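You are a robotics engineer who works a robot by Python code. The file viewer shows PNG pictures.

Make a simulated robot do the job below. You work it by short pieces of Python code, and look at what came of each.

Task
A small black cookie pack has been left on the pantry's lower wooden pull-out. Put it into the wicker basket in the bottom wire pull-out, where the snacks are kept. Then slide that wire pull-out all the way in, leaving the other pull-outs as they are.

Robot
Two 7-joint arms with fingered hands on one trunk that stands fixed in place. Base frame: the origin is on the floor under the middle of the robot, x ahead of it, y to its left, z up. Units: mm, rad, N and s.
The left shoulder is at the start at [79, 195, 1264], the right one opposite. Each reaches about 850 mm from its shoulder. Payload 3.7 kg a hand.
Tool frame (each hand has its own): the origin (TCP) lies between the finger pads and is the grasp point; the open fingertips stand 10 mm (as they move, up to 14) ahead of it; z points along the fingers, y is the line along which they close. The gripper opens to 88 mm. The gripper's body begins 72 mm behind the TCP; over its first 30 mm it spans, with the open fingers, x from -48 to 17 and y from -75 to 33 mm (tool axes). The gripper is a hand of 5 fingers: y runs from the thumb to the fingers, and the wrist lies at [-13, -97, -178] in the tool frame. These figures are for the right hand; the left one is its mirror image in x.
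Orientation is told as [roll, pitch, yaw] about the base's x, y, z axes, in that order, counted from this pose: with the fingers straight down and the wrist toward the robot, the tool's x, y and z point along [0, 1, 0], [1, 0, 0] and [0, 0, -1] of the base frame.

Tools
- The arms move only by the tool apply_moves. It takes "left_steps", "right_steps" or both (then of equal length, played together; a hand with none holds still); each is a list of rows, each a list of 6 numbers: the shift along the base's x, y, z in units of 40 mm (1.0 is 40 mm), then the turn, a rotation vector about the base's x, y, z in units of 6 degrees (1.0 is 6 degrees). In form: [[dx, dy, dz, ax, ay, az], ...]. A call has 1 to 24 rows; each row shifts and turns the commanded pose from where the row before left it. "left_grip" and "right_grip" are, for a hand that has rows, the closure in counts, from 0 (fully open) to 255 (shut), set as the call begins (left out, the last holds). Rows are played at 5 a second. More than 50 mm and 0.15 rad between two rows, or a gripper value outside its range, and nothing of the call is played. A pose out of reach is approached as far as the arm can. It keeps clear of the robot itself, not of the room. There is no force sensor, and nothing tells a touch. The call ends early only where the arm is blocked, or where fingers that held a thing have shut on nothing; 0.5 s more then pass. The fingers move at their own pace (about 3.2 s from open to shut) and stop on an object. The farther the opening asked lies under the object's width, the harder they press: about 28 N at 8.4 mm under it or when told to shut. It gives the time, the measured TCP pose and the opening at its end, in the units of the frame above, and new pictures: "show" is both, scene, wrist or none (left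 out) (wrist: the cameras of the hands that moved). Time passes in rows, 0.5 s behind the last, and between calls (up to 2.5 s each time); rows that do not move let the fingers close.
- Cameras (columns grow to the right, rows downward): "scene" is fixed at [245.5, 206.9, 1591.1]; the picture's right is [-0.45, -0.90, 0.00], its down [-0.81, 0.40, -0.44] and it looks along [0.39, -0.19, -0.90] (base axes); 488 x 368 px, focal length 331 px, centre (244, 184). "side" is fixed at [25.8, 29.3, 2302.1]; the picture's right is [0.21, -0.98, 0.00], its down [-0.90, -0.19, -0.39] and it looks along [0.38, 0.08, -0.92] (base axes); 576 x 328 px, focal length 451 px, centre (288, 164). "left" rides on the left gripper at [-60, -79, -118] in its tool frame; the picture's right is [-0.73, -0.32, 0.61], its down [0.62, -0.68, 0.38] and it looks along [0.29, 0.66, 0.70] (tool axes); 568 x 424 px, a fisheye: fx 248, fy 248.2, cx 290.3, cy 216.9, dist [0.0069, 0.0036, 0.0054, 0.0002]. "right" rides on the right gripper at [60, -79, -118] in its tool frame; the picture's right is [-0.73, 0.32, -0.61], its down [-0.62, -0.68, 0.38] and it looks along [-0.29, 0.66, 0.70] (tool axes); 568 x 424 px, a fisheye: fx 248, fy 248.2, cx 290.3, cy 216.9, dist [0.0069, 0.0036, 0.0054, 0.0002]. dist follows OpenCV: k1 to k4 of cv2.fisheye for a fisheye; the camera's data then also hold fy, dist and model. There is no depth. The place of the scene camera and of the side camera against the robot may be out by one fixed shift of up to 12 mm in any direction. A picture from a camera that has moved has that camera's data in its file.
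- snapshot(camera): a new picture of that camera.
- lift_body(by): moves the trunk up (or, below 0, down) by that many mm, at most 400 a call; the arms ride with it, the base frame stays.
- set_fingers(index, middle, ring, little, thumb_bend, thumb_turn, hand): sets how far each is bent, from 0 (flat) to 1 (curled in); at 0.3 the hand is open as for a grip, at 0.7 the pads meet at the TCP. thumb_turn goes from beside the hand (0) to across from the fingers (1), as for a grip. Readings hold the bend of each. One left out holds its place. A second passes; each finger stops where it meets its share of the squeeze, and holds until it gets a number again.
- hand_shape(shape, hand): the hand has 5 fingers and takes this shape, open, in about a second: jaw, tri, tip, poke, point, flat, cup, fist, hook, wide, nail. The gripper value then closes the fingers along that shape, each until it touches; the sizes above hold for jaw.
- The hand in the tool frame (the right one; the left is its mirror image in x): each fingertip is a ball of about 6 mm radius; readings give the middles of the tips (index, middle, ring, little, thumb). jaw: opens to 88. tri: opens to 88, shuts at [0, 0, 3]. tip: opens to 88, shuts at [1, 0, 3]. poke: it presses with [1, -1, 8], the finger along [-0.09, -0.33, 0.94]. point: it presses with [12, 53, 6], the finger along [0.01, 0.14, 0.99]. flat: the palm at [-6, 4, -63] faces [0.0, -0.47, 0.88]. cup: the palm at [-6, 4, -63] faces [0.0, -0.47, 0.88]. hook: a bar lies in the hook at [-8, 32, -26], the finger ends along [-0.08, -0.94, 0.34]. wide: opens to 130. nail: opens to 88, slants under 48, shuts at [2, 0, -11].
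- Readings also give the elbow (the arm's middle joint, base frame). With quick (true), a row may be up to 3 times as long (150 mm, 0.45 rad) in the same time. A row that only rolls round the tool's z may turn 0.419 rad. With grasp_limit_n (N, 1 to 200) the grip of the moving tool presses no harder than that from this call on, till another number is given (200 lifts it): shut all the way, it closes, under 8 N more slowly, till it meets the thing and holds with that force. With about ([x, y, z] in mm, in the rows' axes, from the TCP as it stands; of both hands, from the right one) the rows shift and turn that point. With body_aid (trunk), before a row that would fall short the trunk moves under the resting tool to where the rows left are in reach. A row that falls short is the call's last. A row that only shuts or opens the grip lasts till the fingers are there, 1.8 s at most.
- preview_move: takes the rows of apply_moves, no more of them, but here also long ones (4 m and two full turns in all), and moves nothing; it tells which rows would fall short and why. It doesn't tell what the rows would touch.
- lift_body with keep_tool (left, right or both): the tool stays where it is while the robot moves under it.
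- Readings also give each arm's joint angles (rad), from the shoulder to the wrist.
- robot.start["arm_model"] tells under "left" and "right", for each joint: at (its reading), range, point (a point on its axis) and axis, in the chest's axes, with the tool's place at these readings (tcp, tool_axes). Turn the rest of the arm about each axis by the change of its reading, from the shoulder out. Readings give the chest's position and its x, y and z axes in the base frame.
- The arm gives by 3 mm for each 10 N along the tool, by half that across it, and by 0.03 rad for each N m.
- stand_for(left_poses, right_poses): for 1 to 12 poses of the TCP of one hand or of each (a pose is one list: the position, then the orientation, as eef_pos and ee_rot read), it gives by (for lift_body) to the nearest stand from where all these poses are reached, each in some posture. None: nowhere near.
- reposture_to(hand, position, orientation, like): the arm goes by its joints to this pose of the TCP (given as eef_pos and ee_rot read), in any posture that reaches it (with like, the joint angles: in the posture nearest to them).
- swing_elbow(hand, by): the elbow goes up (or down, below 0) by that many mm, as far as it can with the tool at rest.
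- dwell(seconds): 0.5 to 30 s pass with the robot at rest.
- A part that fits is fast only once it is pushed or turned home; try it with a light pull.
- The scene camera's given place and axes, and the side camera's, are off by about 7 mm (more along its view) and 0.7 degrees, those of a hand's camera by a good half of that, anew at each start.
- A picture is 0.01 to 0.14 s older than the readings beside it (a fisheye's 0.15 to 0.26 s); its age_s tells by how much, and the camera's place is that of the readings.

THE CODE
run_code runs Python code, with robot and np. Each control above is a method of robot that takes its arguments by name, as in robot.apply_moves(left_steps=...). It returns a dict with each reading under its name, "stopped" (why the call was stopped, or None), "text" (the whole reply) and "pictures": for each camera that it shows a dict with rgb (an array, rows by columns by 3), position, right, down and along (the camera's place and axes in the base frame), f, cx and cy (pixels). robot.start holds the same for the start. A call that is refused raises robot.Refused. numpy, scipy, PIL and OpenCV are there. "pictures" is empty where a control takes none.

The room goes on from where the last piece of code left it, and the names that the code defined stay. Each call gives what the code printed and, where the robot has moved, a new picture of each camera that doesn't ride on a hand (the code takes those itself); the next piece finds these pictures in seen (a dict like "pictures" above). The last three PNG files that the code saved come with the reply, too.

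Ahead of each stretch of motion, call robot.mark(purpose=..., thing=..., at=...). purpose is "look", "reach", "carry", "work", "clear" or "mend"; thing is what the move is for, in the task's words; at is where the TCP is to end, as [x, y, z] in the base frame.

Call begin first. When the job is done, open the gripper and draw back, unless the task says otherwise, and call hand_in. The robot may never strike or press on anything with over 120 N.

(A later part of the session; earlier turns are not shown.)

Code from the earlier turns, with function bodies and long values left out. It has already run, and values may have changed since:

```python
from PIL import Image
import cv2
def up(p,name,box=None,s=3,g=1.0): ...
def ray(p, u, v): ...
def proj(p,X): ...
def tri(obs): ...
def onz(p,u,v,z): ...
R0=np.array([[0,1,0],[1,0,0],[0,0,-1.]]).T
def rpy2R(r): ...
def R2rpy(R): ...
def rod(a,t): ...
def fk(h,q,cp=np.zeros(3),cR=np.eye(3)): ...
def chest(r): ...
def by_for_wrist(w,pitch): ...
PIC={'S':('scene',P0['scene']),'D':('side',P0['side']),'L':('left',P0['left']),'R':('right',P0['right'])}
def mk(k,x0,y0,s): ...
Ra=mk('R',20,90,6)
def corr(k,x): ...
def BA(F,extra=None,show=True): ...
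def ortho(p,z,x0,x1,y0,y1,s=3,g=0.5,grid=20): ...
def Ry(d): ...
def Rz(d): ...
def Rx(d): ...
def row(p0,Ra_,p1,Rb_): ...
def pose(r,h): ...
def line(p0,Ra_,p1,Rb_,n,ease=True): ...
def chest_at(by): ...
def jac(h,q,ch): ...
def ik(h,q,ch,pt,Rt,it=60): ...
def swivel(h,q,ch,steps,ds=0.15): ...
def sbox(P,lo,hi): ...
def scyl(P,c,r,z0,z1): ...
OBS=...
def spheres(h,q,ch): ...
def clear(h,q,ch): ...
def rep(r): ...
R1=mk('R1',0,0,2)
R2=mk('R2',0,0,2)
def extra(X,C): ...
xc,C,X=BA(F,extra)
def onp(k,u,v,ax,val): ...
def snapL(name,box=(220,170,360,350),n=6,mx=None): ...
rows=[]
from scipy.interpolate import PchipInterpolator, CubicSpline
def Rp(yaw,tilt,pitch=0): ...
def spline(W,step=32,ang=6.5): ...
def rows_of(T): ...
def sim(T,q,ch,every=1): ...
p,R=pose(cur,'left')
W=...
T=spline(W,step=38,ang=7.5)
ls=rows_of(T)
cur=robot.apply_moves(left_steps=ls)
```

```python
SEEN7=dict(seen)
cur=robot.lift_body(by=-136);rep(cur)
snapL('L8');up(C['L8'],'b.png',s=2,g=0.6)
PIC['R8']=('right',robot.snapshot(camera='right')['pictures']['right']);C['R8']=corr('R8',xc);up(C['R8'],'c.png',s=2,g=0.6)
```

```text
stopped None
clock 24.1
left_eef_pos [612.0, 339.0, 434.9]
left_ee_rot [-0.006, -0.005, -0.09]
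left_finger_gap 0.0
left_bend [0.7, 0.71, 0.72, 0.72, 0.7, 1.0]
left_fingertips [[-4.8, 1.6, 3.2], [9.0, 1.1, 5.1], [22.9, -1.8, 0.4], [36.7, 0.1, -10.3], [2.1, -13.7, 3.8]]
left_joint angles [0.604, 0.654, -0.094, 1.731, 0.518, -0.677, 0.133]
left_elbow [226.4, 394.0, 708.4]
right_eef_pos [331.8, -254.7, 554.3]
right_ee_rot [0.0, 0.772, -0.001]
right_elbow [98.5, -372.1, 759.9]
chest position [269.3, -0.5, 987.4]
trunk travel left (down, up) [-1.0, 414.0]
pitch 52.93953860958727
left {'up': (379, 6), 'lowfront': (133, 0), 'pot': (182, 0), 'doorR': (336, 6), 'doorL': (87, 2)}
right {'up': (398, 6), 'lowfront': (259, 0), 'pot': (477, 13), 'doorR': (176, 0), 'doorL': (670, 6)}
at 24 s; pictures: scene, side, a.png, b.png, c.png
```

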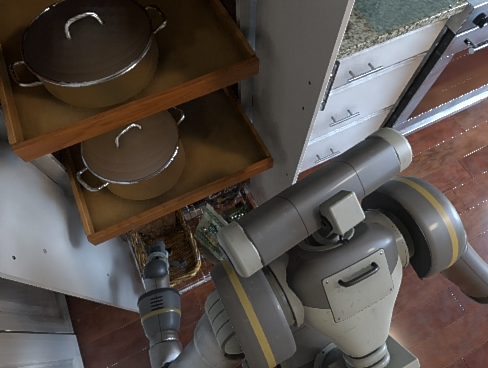

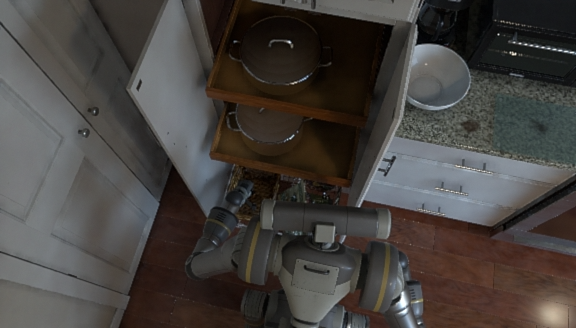

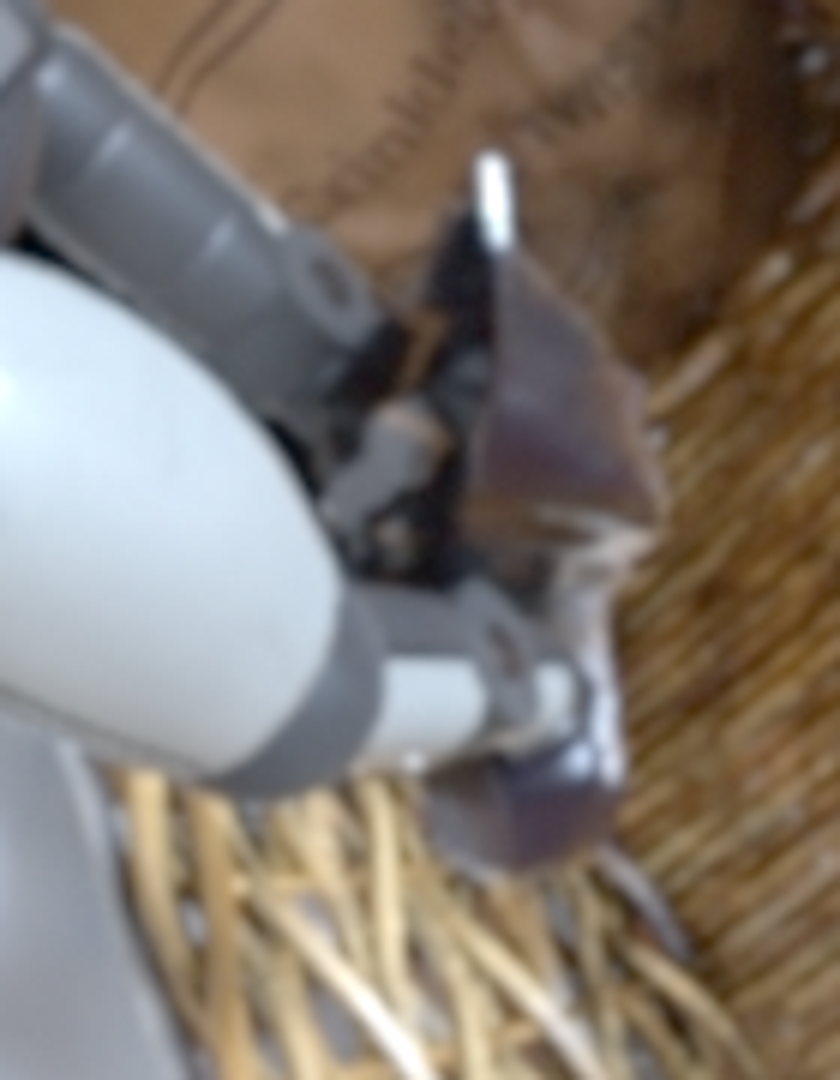

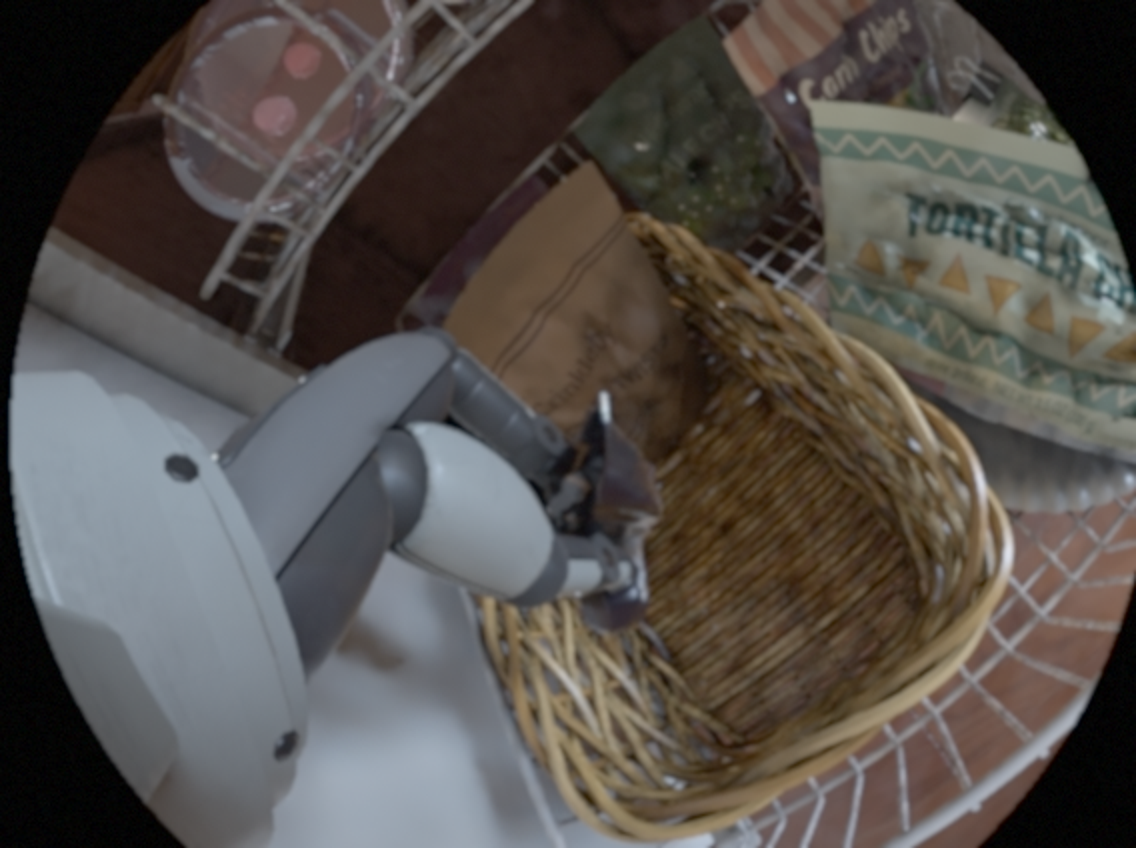

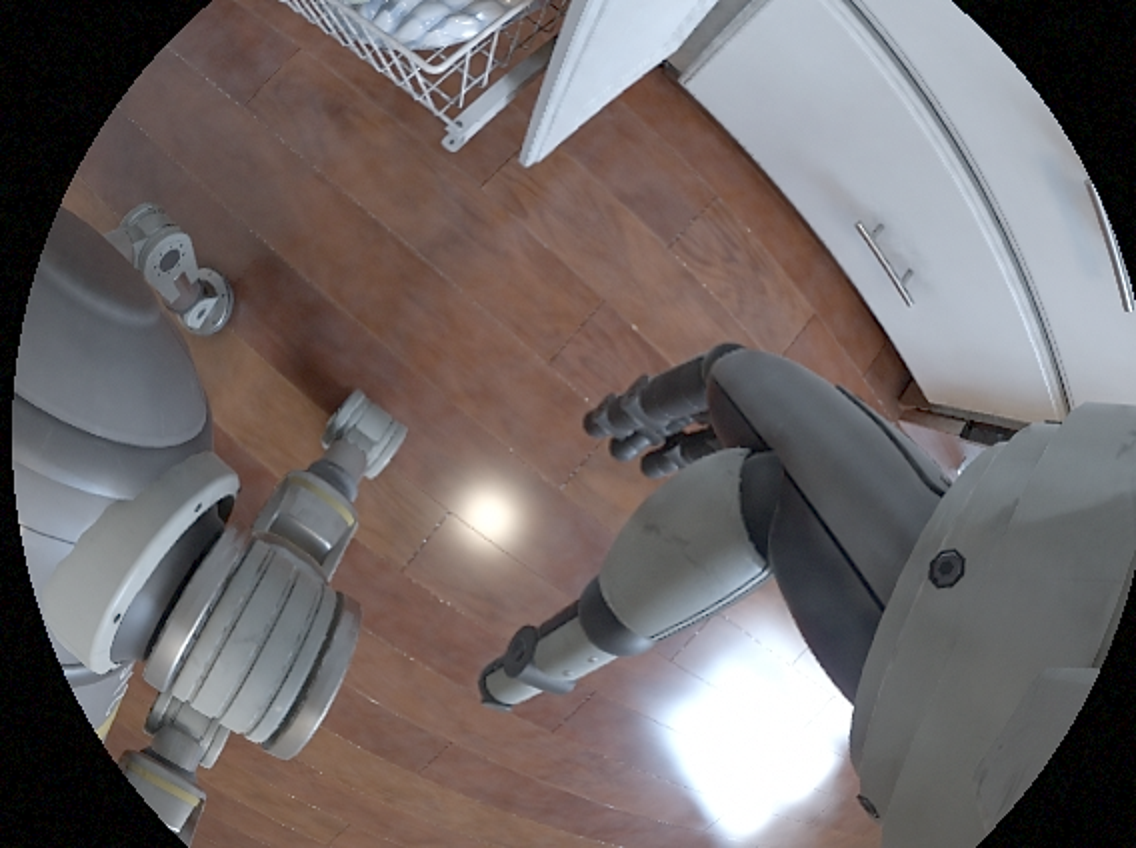

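```python
def samp(p,G):
    uv=(proj(p,G)-0.5).astype(np.float32);g=np.asarray(p['rgb'],np.float32).mean(-1)
    return cv2.remap(g,uv[...,0],uv[...,1],cv2.INTER_LINEAR)
def sweep(k1,k2,x0,x1,y0,y1,zs):
    out=[]
    for z in zs:
        a,b=np.meshgrid(np.arange(x0,x1,1.),np.arange(y0,y1,1.));G=np.stack([a,b,a*0+z],-1)
        I=[samp(C[k],G) for k in (k1,k2)];I=[cv2.GaussianBlur(i,(0,0),1.2)-cv2.GaussianBlur(i,(0,0),6) for i in I]
        out.append(np.corrcoef(I[0].ravel(),I[1].ravel())[0,1])
    i=int(np.argmax(out));return zs[i],round(out[i],2)
zs=np.arange(200,330,2)
for bx in [(570,640,280,330),(570,640,330,380),(640,720,280,340),(570,700,280,370)]:
    print(bx,sweep('L7','L8',*bx,zs),sweep('S','L8',*bx,zs),sweep('R','L8',*bx,zs))
zs=np.arange(330,410,2)
print('rim',sweep('L7','L8',560,680,415,440,zs),sweep('L7','L8',570,720,220,245,zs),sweep('L7','L8',515,560,380,430,zs))
Image.fromarray(np.vstack([np.hstack([ortho(C[k],z,450,830,180,480,s=1.7,grid=50,g=0.6) for k in ['L7','L8']]) for z in (372,250)])).save('a.png')
up(C['R7'],'b.png',s=2,g=0.6)
```

```text
(570, 640, 280, 330) (np.int64(242), np.float64(0.56)) (np.int64(280), np.float64(0.35)) (np.int64(202), np.float64(0.16))
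(570, 640, 330, 380) (np.int64(250), np.float64(0.56)) (np.int64(242), np.float64(0.41)) (np.int64(226), np.float64(0.35))
(640, 720, 280, 340) (np.int64(244), np.float64(0.45)) (np.int64(316), np.float64(0.31)) (np.int64(266), np.float64(0.29))
(570, 700, 280, 370) (np.int64(248), np.float64(0.52)) (np.int64(252), np.float64(0.35)) (np.int64(202), np.float64(0.15))
rim (np.int64(334), np.float64(0.56)) (np.int64(384), np.float64(0.66)) (np.int64(368), np.float64(0.37))
at 24 s; pictures: a.png, b.png
```

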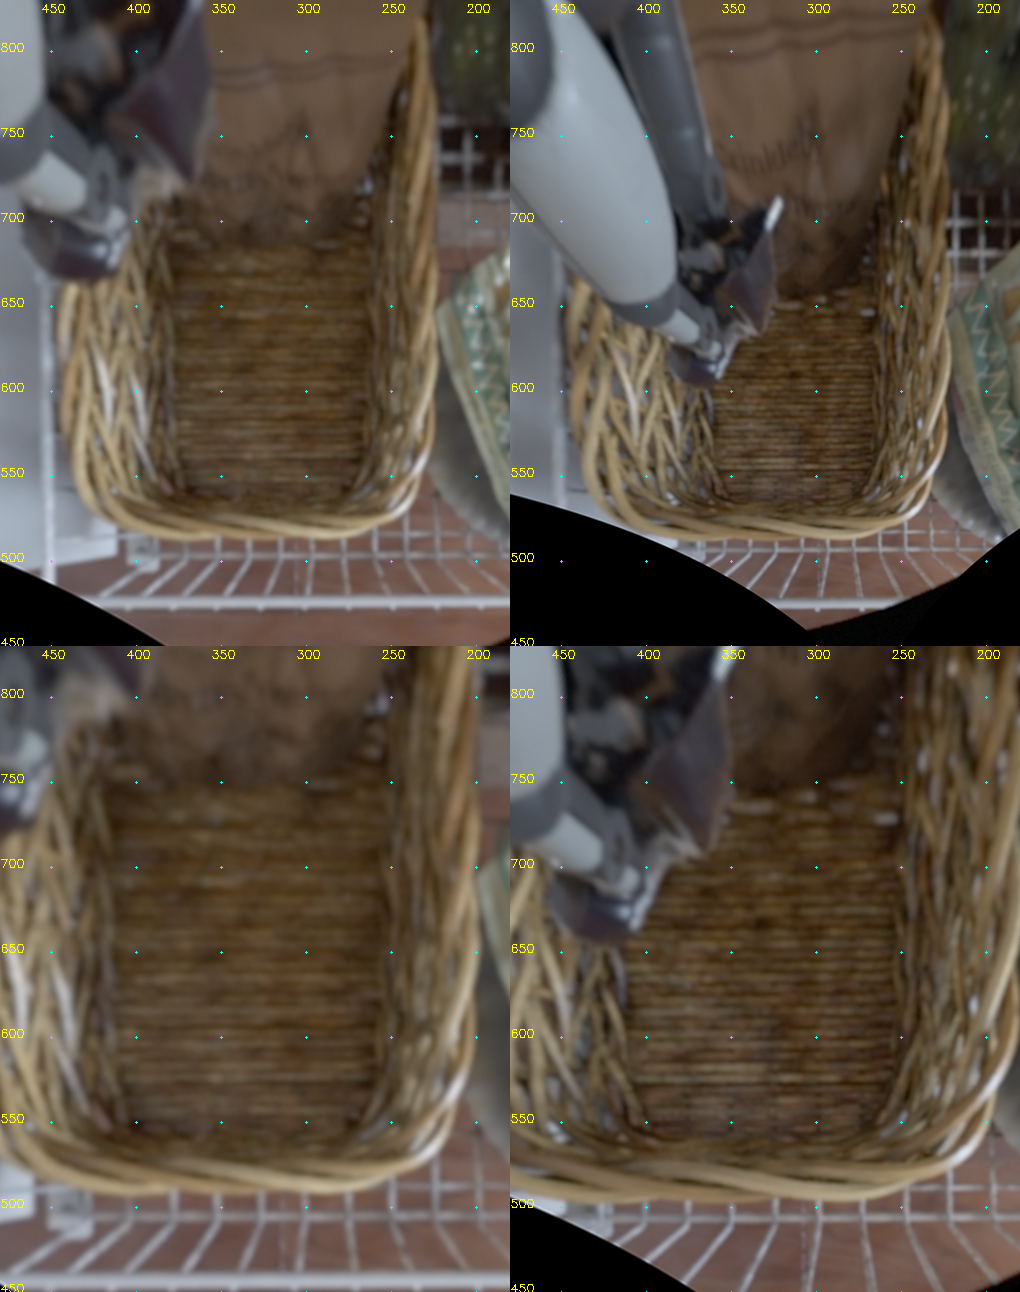

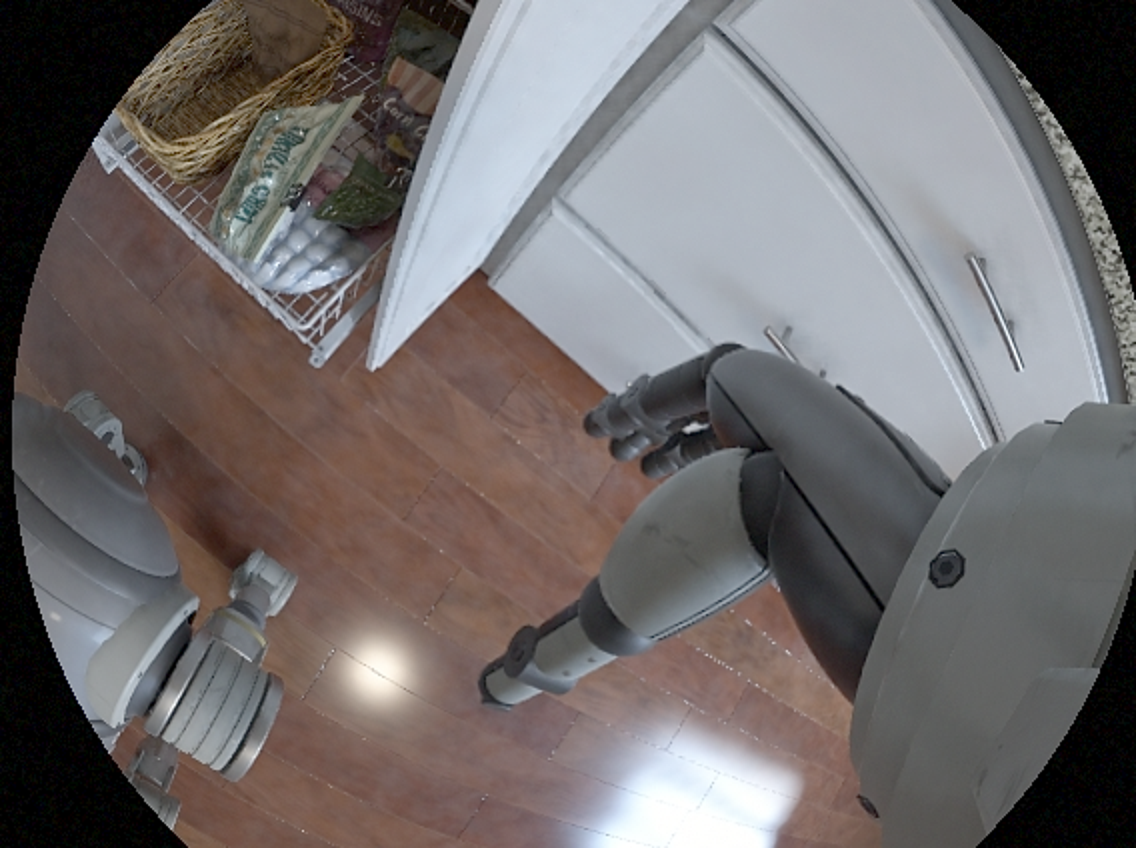

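```python
p,R=pose(cur,'left')
T=spline([list(p)+[-5.1,0,-0.3],[642,337,370,-7,0,1.5],[656,335,275,-8,0,3]],step=24);ls=rows_of(T)
q=sim(T,cur['left_joint angles'],chest(cur),3)
pv=robot.preview_move(left_steps=ls);print(pv['text'])
if pv['text'].startswith('every row'):
    robot.mark(purpose='carry',thing='small black cookie pack into the wicker basket',at=[656,335,275])
    cur=robot.apply_moves(left_steps=ls);rep(cur)
    snapL('L9');up(C['L9'],'b.png',s=2,g=0.6)
```

```text
0 [612. 339. 435.] [ 0.6   0.65 -0.09  1.74  0.51 -0.68  0.14] [225. 395. 710.] 0.0 {}
3 [634. 338. 391.] [ 0.75  0.62 -0.2   1.51  0.57 -0.6   0.04] [262. 384. 697.] 0.0 {}
6 [652. 336. 325.] [ 0.93  0.56 -0.37  1.15  0.71 -0.43 -0.13] [312. 362. 684.] 0.0 {}
9 [656. 335. 275.] [ 1.11  0.51 -0.58  0.8   1.08 -0.25 -0.43] [360. 341. 682.] 0.0 {}
every row is in reach
left fingertips at the last pose, as now bent (base frame): [[657.0, 328.0, 270.0], [658.0, 342.0, 268.0], [657.0, 357.0, 273.0], [662.0, 369.0, 282.0], [642.0, 337.0, 269.0]]
stopped None
clock 26.4
left_eef_pos [658.9, 334.0, 278.1]
left_ee_rot [-0.013, 0.05, -0.138]
left_finger_gap 0.0
left_bend [0.7, 0.72, 0.72, 0.72, 0.7, 1.0]
left_fingertips [[-5.8, 2.3, 3.7], [9.3, -1.1, 4.0], [22.9, -1.8, 0.4], [36.7, 0.1, -10.3], [0.6, -16.4, 3.9]]
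left_joint angles [1.112, 0.501, -0.571, 0.791, 1.096, -0.257, -0.45]
left_elbow [360.6, 340.8, 683.6]
right_eef_pos [331.6, -254.1, 553.7]
right_ee_rot [-0.001, 0.776, -0.003]
right_elbow [94.7, -373.4, 756.8]
chest position [267.1, -1.5, 988.6]
trunk travel left (down, up) [-1.0, 414.0]
pitch 52.82560227713087
left {'up': (376, 7), 'lowfront': (186, 3), 'pot': (233, 2), 'doorR': (337, 6), 'doorL': (81, 2)}
right {'up': (400, 6), 'lowfront': (260, 0), 'pot': (479, 13), 'doorR': (177, 0), 'doorL': (671, 6)}
at 26 s; pictures: scene, side, a.png, b.png
```

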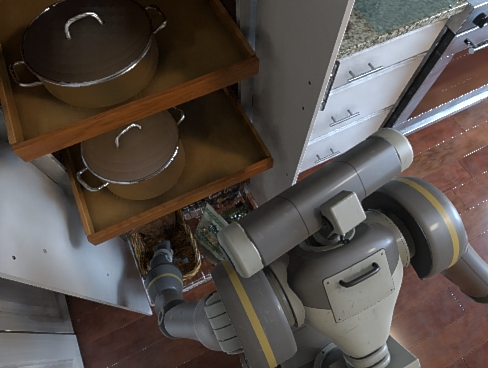

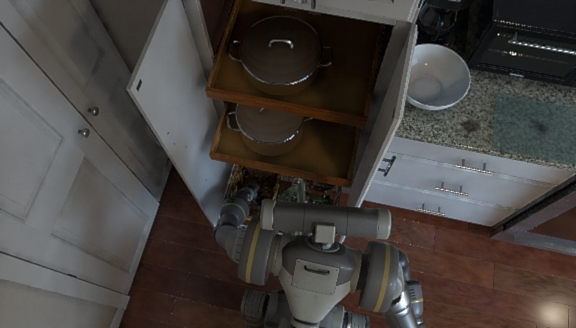

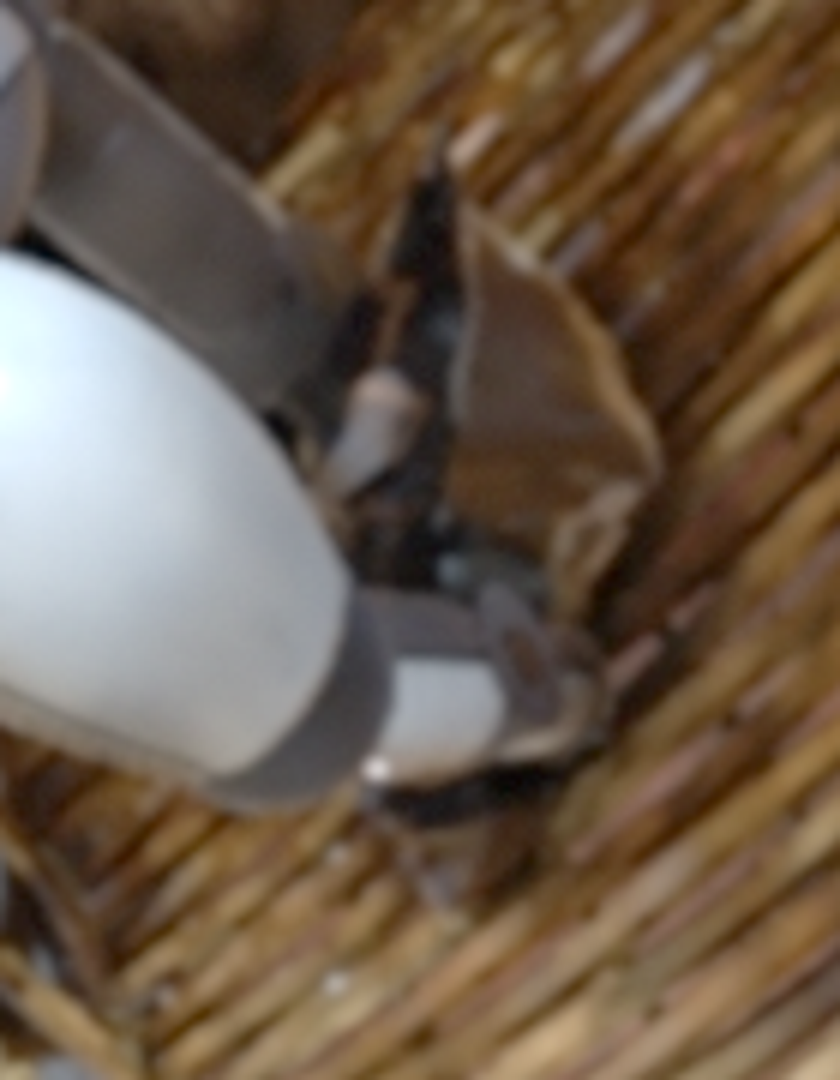

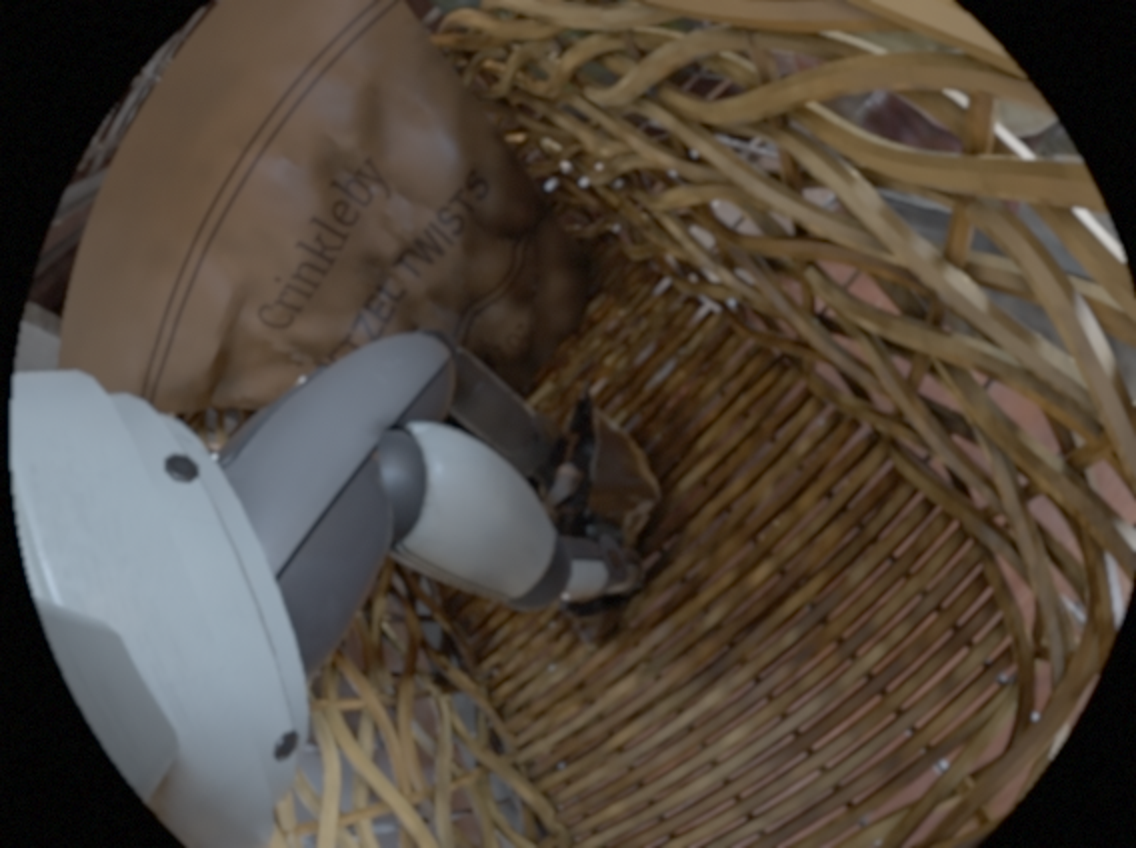

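```python
robot.mark(purpose='clear',thing='small black cookie pack in the wicker basket',at=[630,332,420])
cur=robot.apply_moves(left_steps=[[0]*6],left_grip=50);rep(cur)
snapL('L10');up(C['L10'],'a.png',s=2,g=0.6)
up(C['L7'],'b.png',box=(130,0,500,220),s=4,g=0.5)
up(C['L8'],'c.png',box=(0,0,400,220),s=4,g=0.5)
```

```text
stopped None
clock 27.8
left_eef_pos [658.2, 334.8, 276.0]
left_ee_rot [-0.008, 0.038, -0.142]
left_finger_gap 68.0
left_bend [0.36, 0.37, 0.38, 0.39, 0.39, 0.98]
left_fingertips [[-5.7, 45.1, 2.4], [10.1, 43.7, 1.6], [22.7, 41.9, -0.7], [36.2, 41.8, -13.2], [0.5, -43.4, 2.6]]
left_joint angles [1.112, 0.504, -0.581, 0.785, 1.136, -0.236, -0.489]
left_elbow [360.6, 340.8, 683.6]
right_eef_pos [332.1, -253.9, 553.8]
right_ee_rot [-0.001, 0.776, -0.003]
right_elbow [94.7, -373.4, 756.8]
chest position [267.7, 0.1, 987.1]
trunk travel left (down, up) [-1.0, 414.0]
pitch 52.90152654925803
left {'up': (376, 7), 'lowfront': (189, 3), 'pot': (236, 2), 'doorR': (338, 6), 'doorL': (78, 2)}
right {'up': (400, 6), 'lowfront': (259, 0), 'pot': (477, 13), 'doorR': (176, 0), 'doorL': (669, 6)}
at 28 s; pictures: scene, side, a.png, b.png, c.png
```

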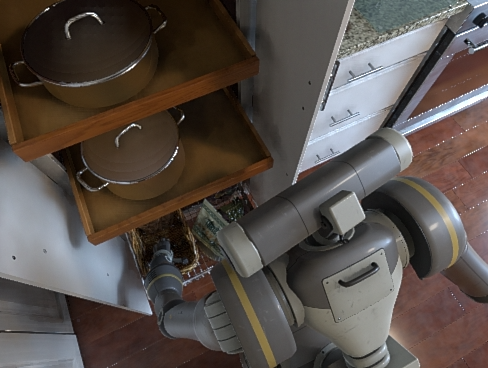

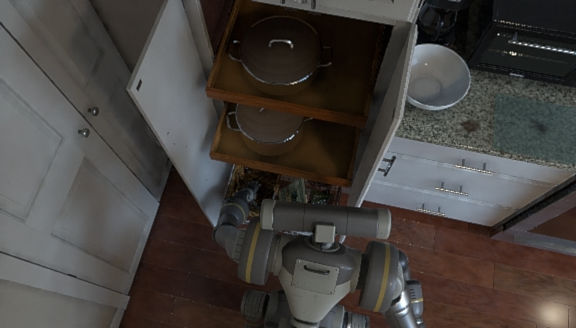

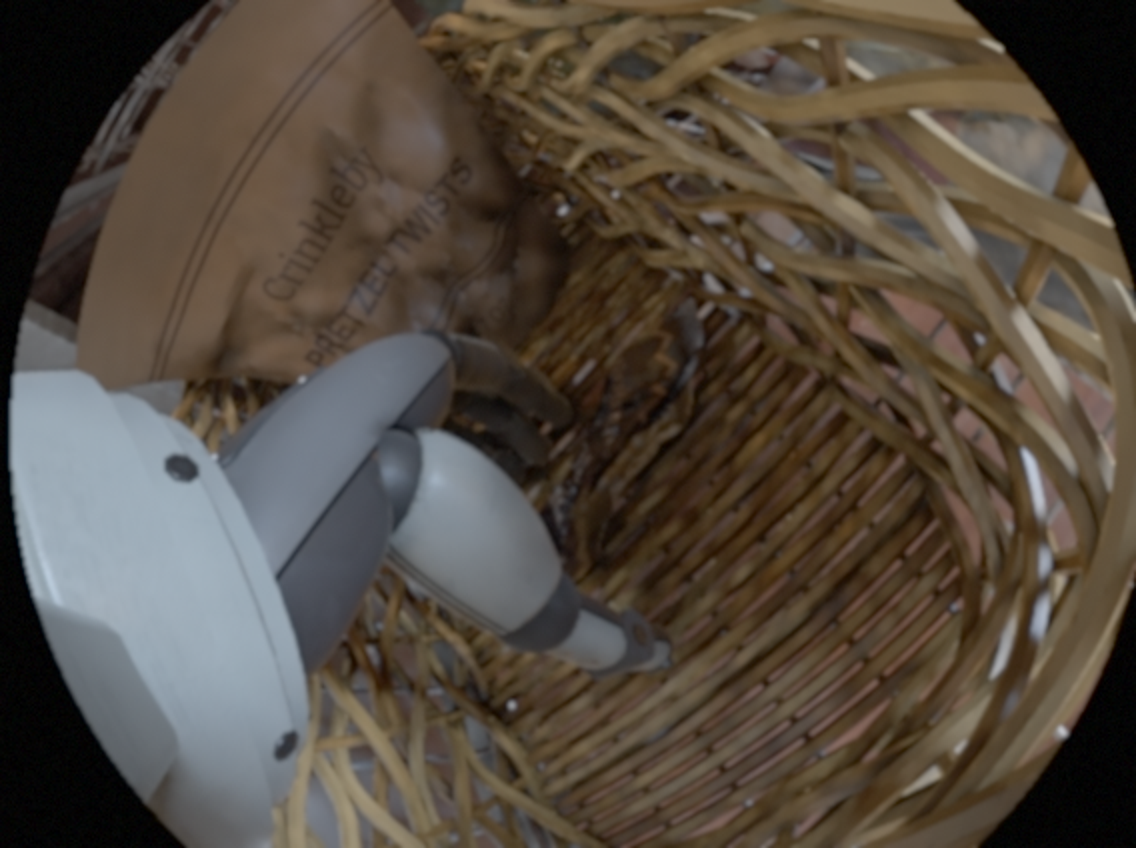

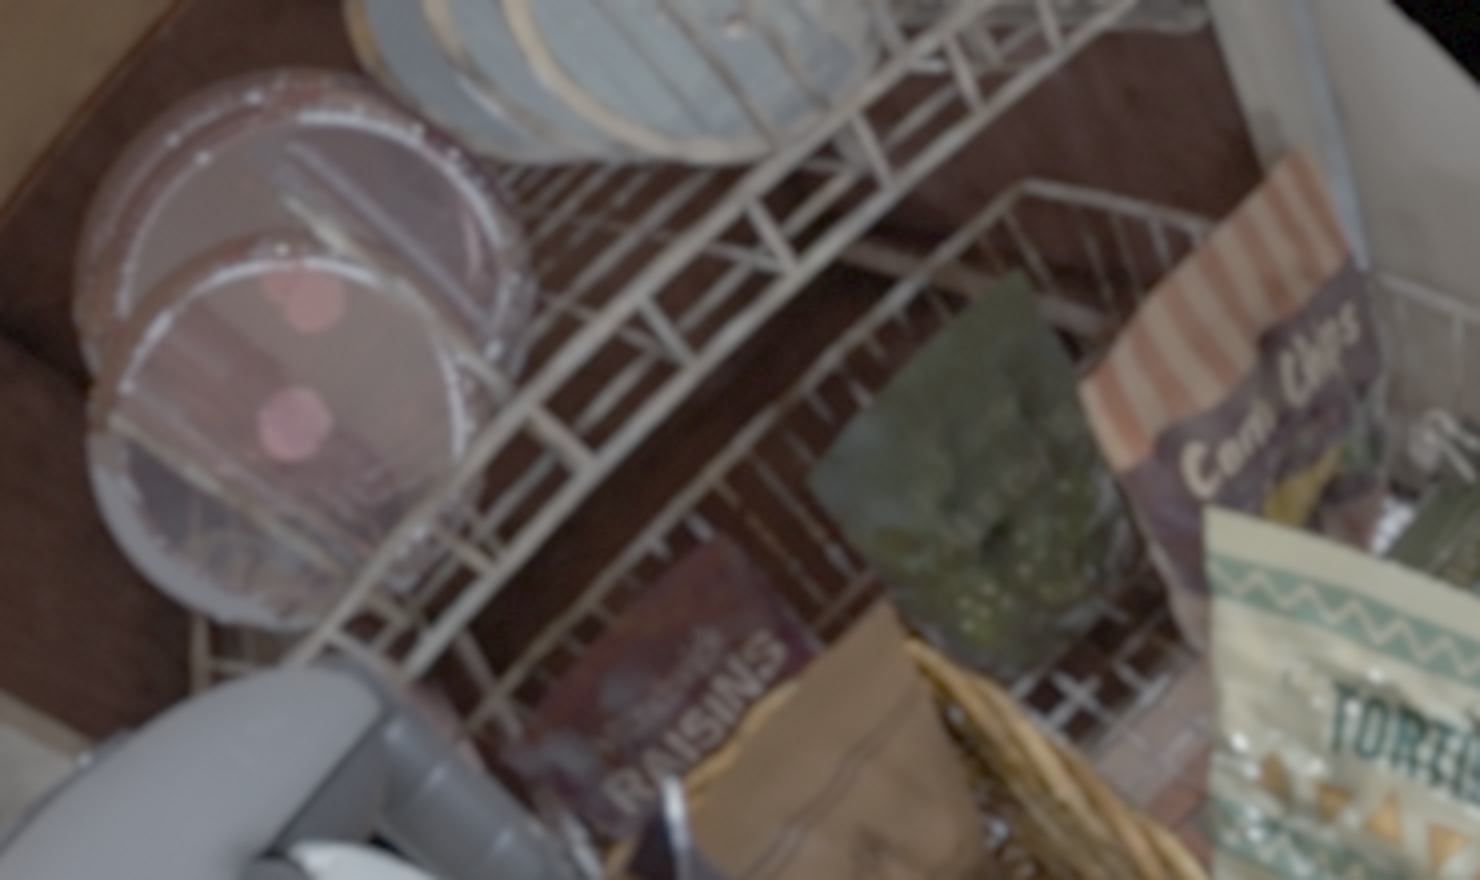

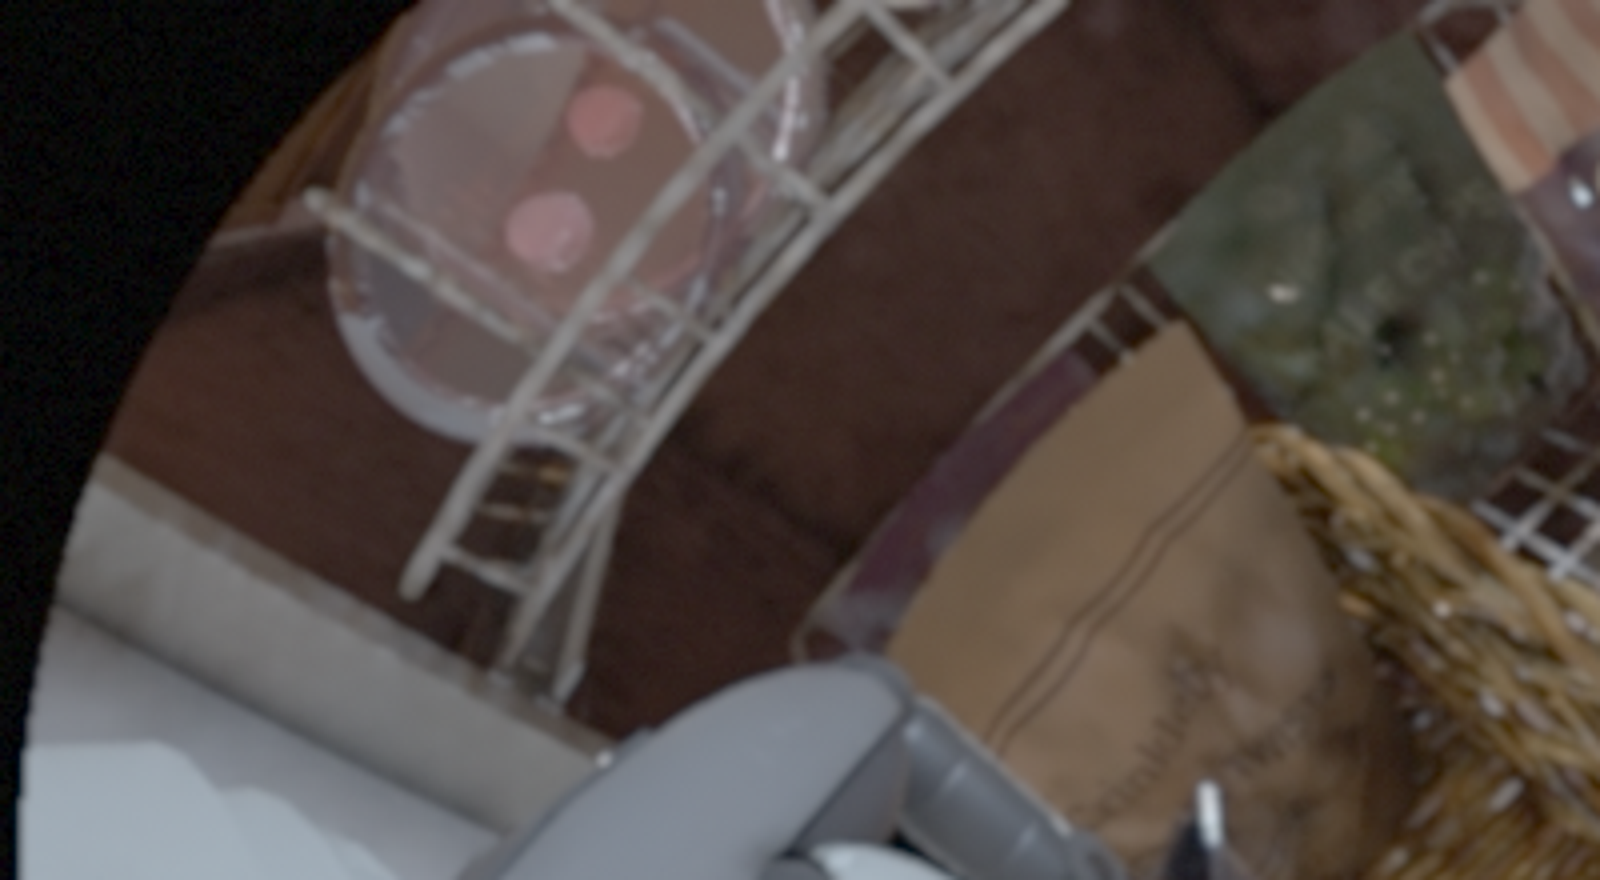

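```python
snapL('L11',box=(230,120,400,350));up(C['L11'],'b.png',s=2,g=0.6)
def snapC(name,cam):
    PIC[name]=(cam,robot.snapshot(camera=cam)['pictures'][cam]);C[name]=corr(name,xc)
snapC('R11','right');snapC('S11','scene')
PIC['S7']=('scene',SEEN7['scene']);C['S7']=corr('S7',xc)
a=np.hstack([C[k]['rgb'][0:110,120:300] for k in ['R8','R11']]);b=np.hstack([C[k]['rgb'][170:320,110:290] for k in ['S','S11']])
up({'rgb':np.vstack([a,b])},'c.png',s=4,g=0.6)
```

```text
at 28 s; pictures: a.png, b.png, c.png
```

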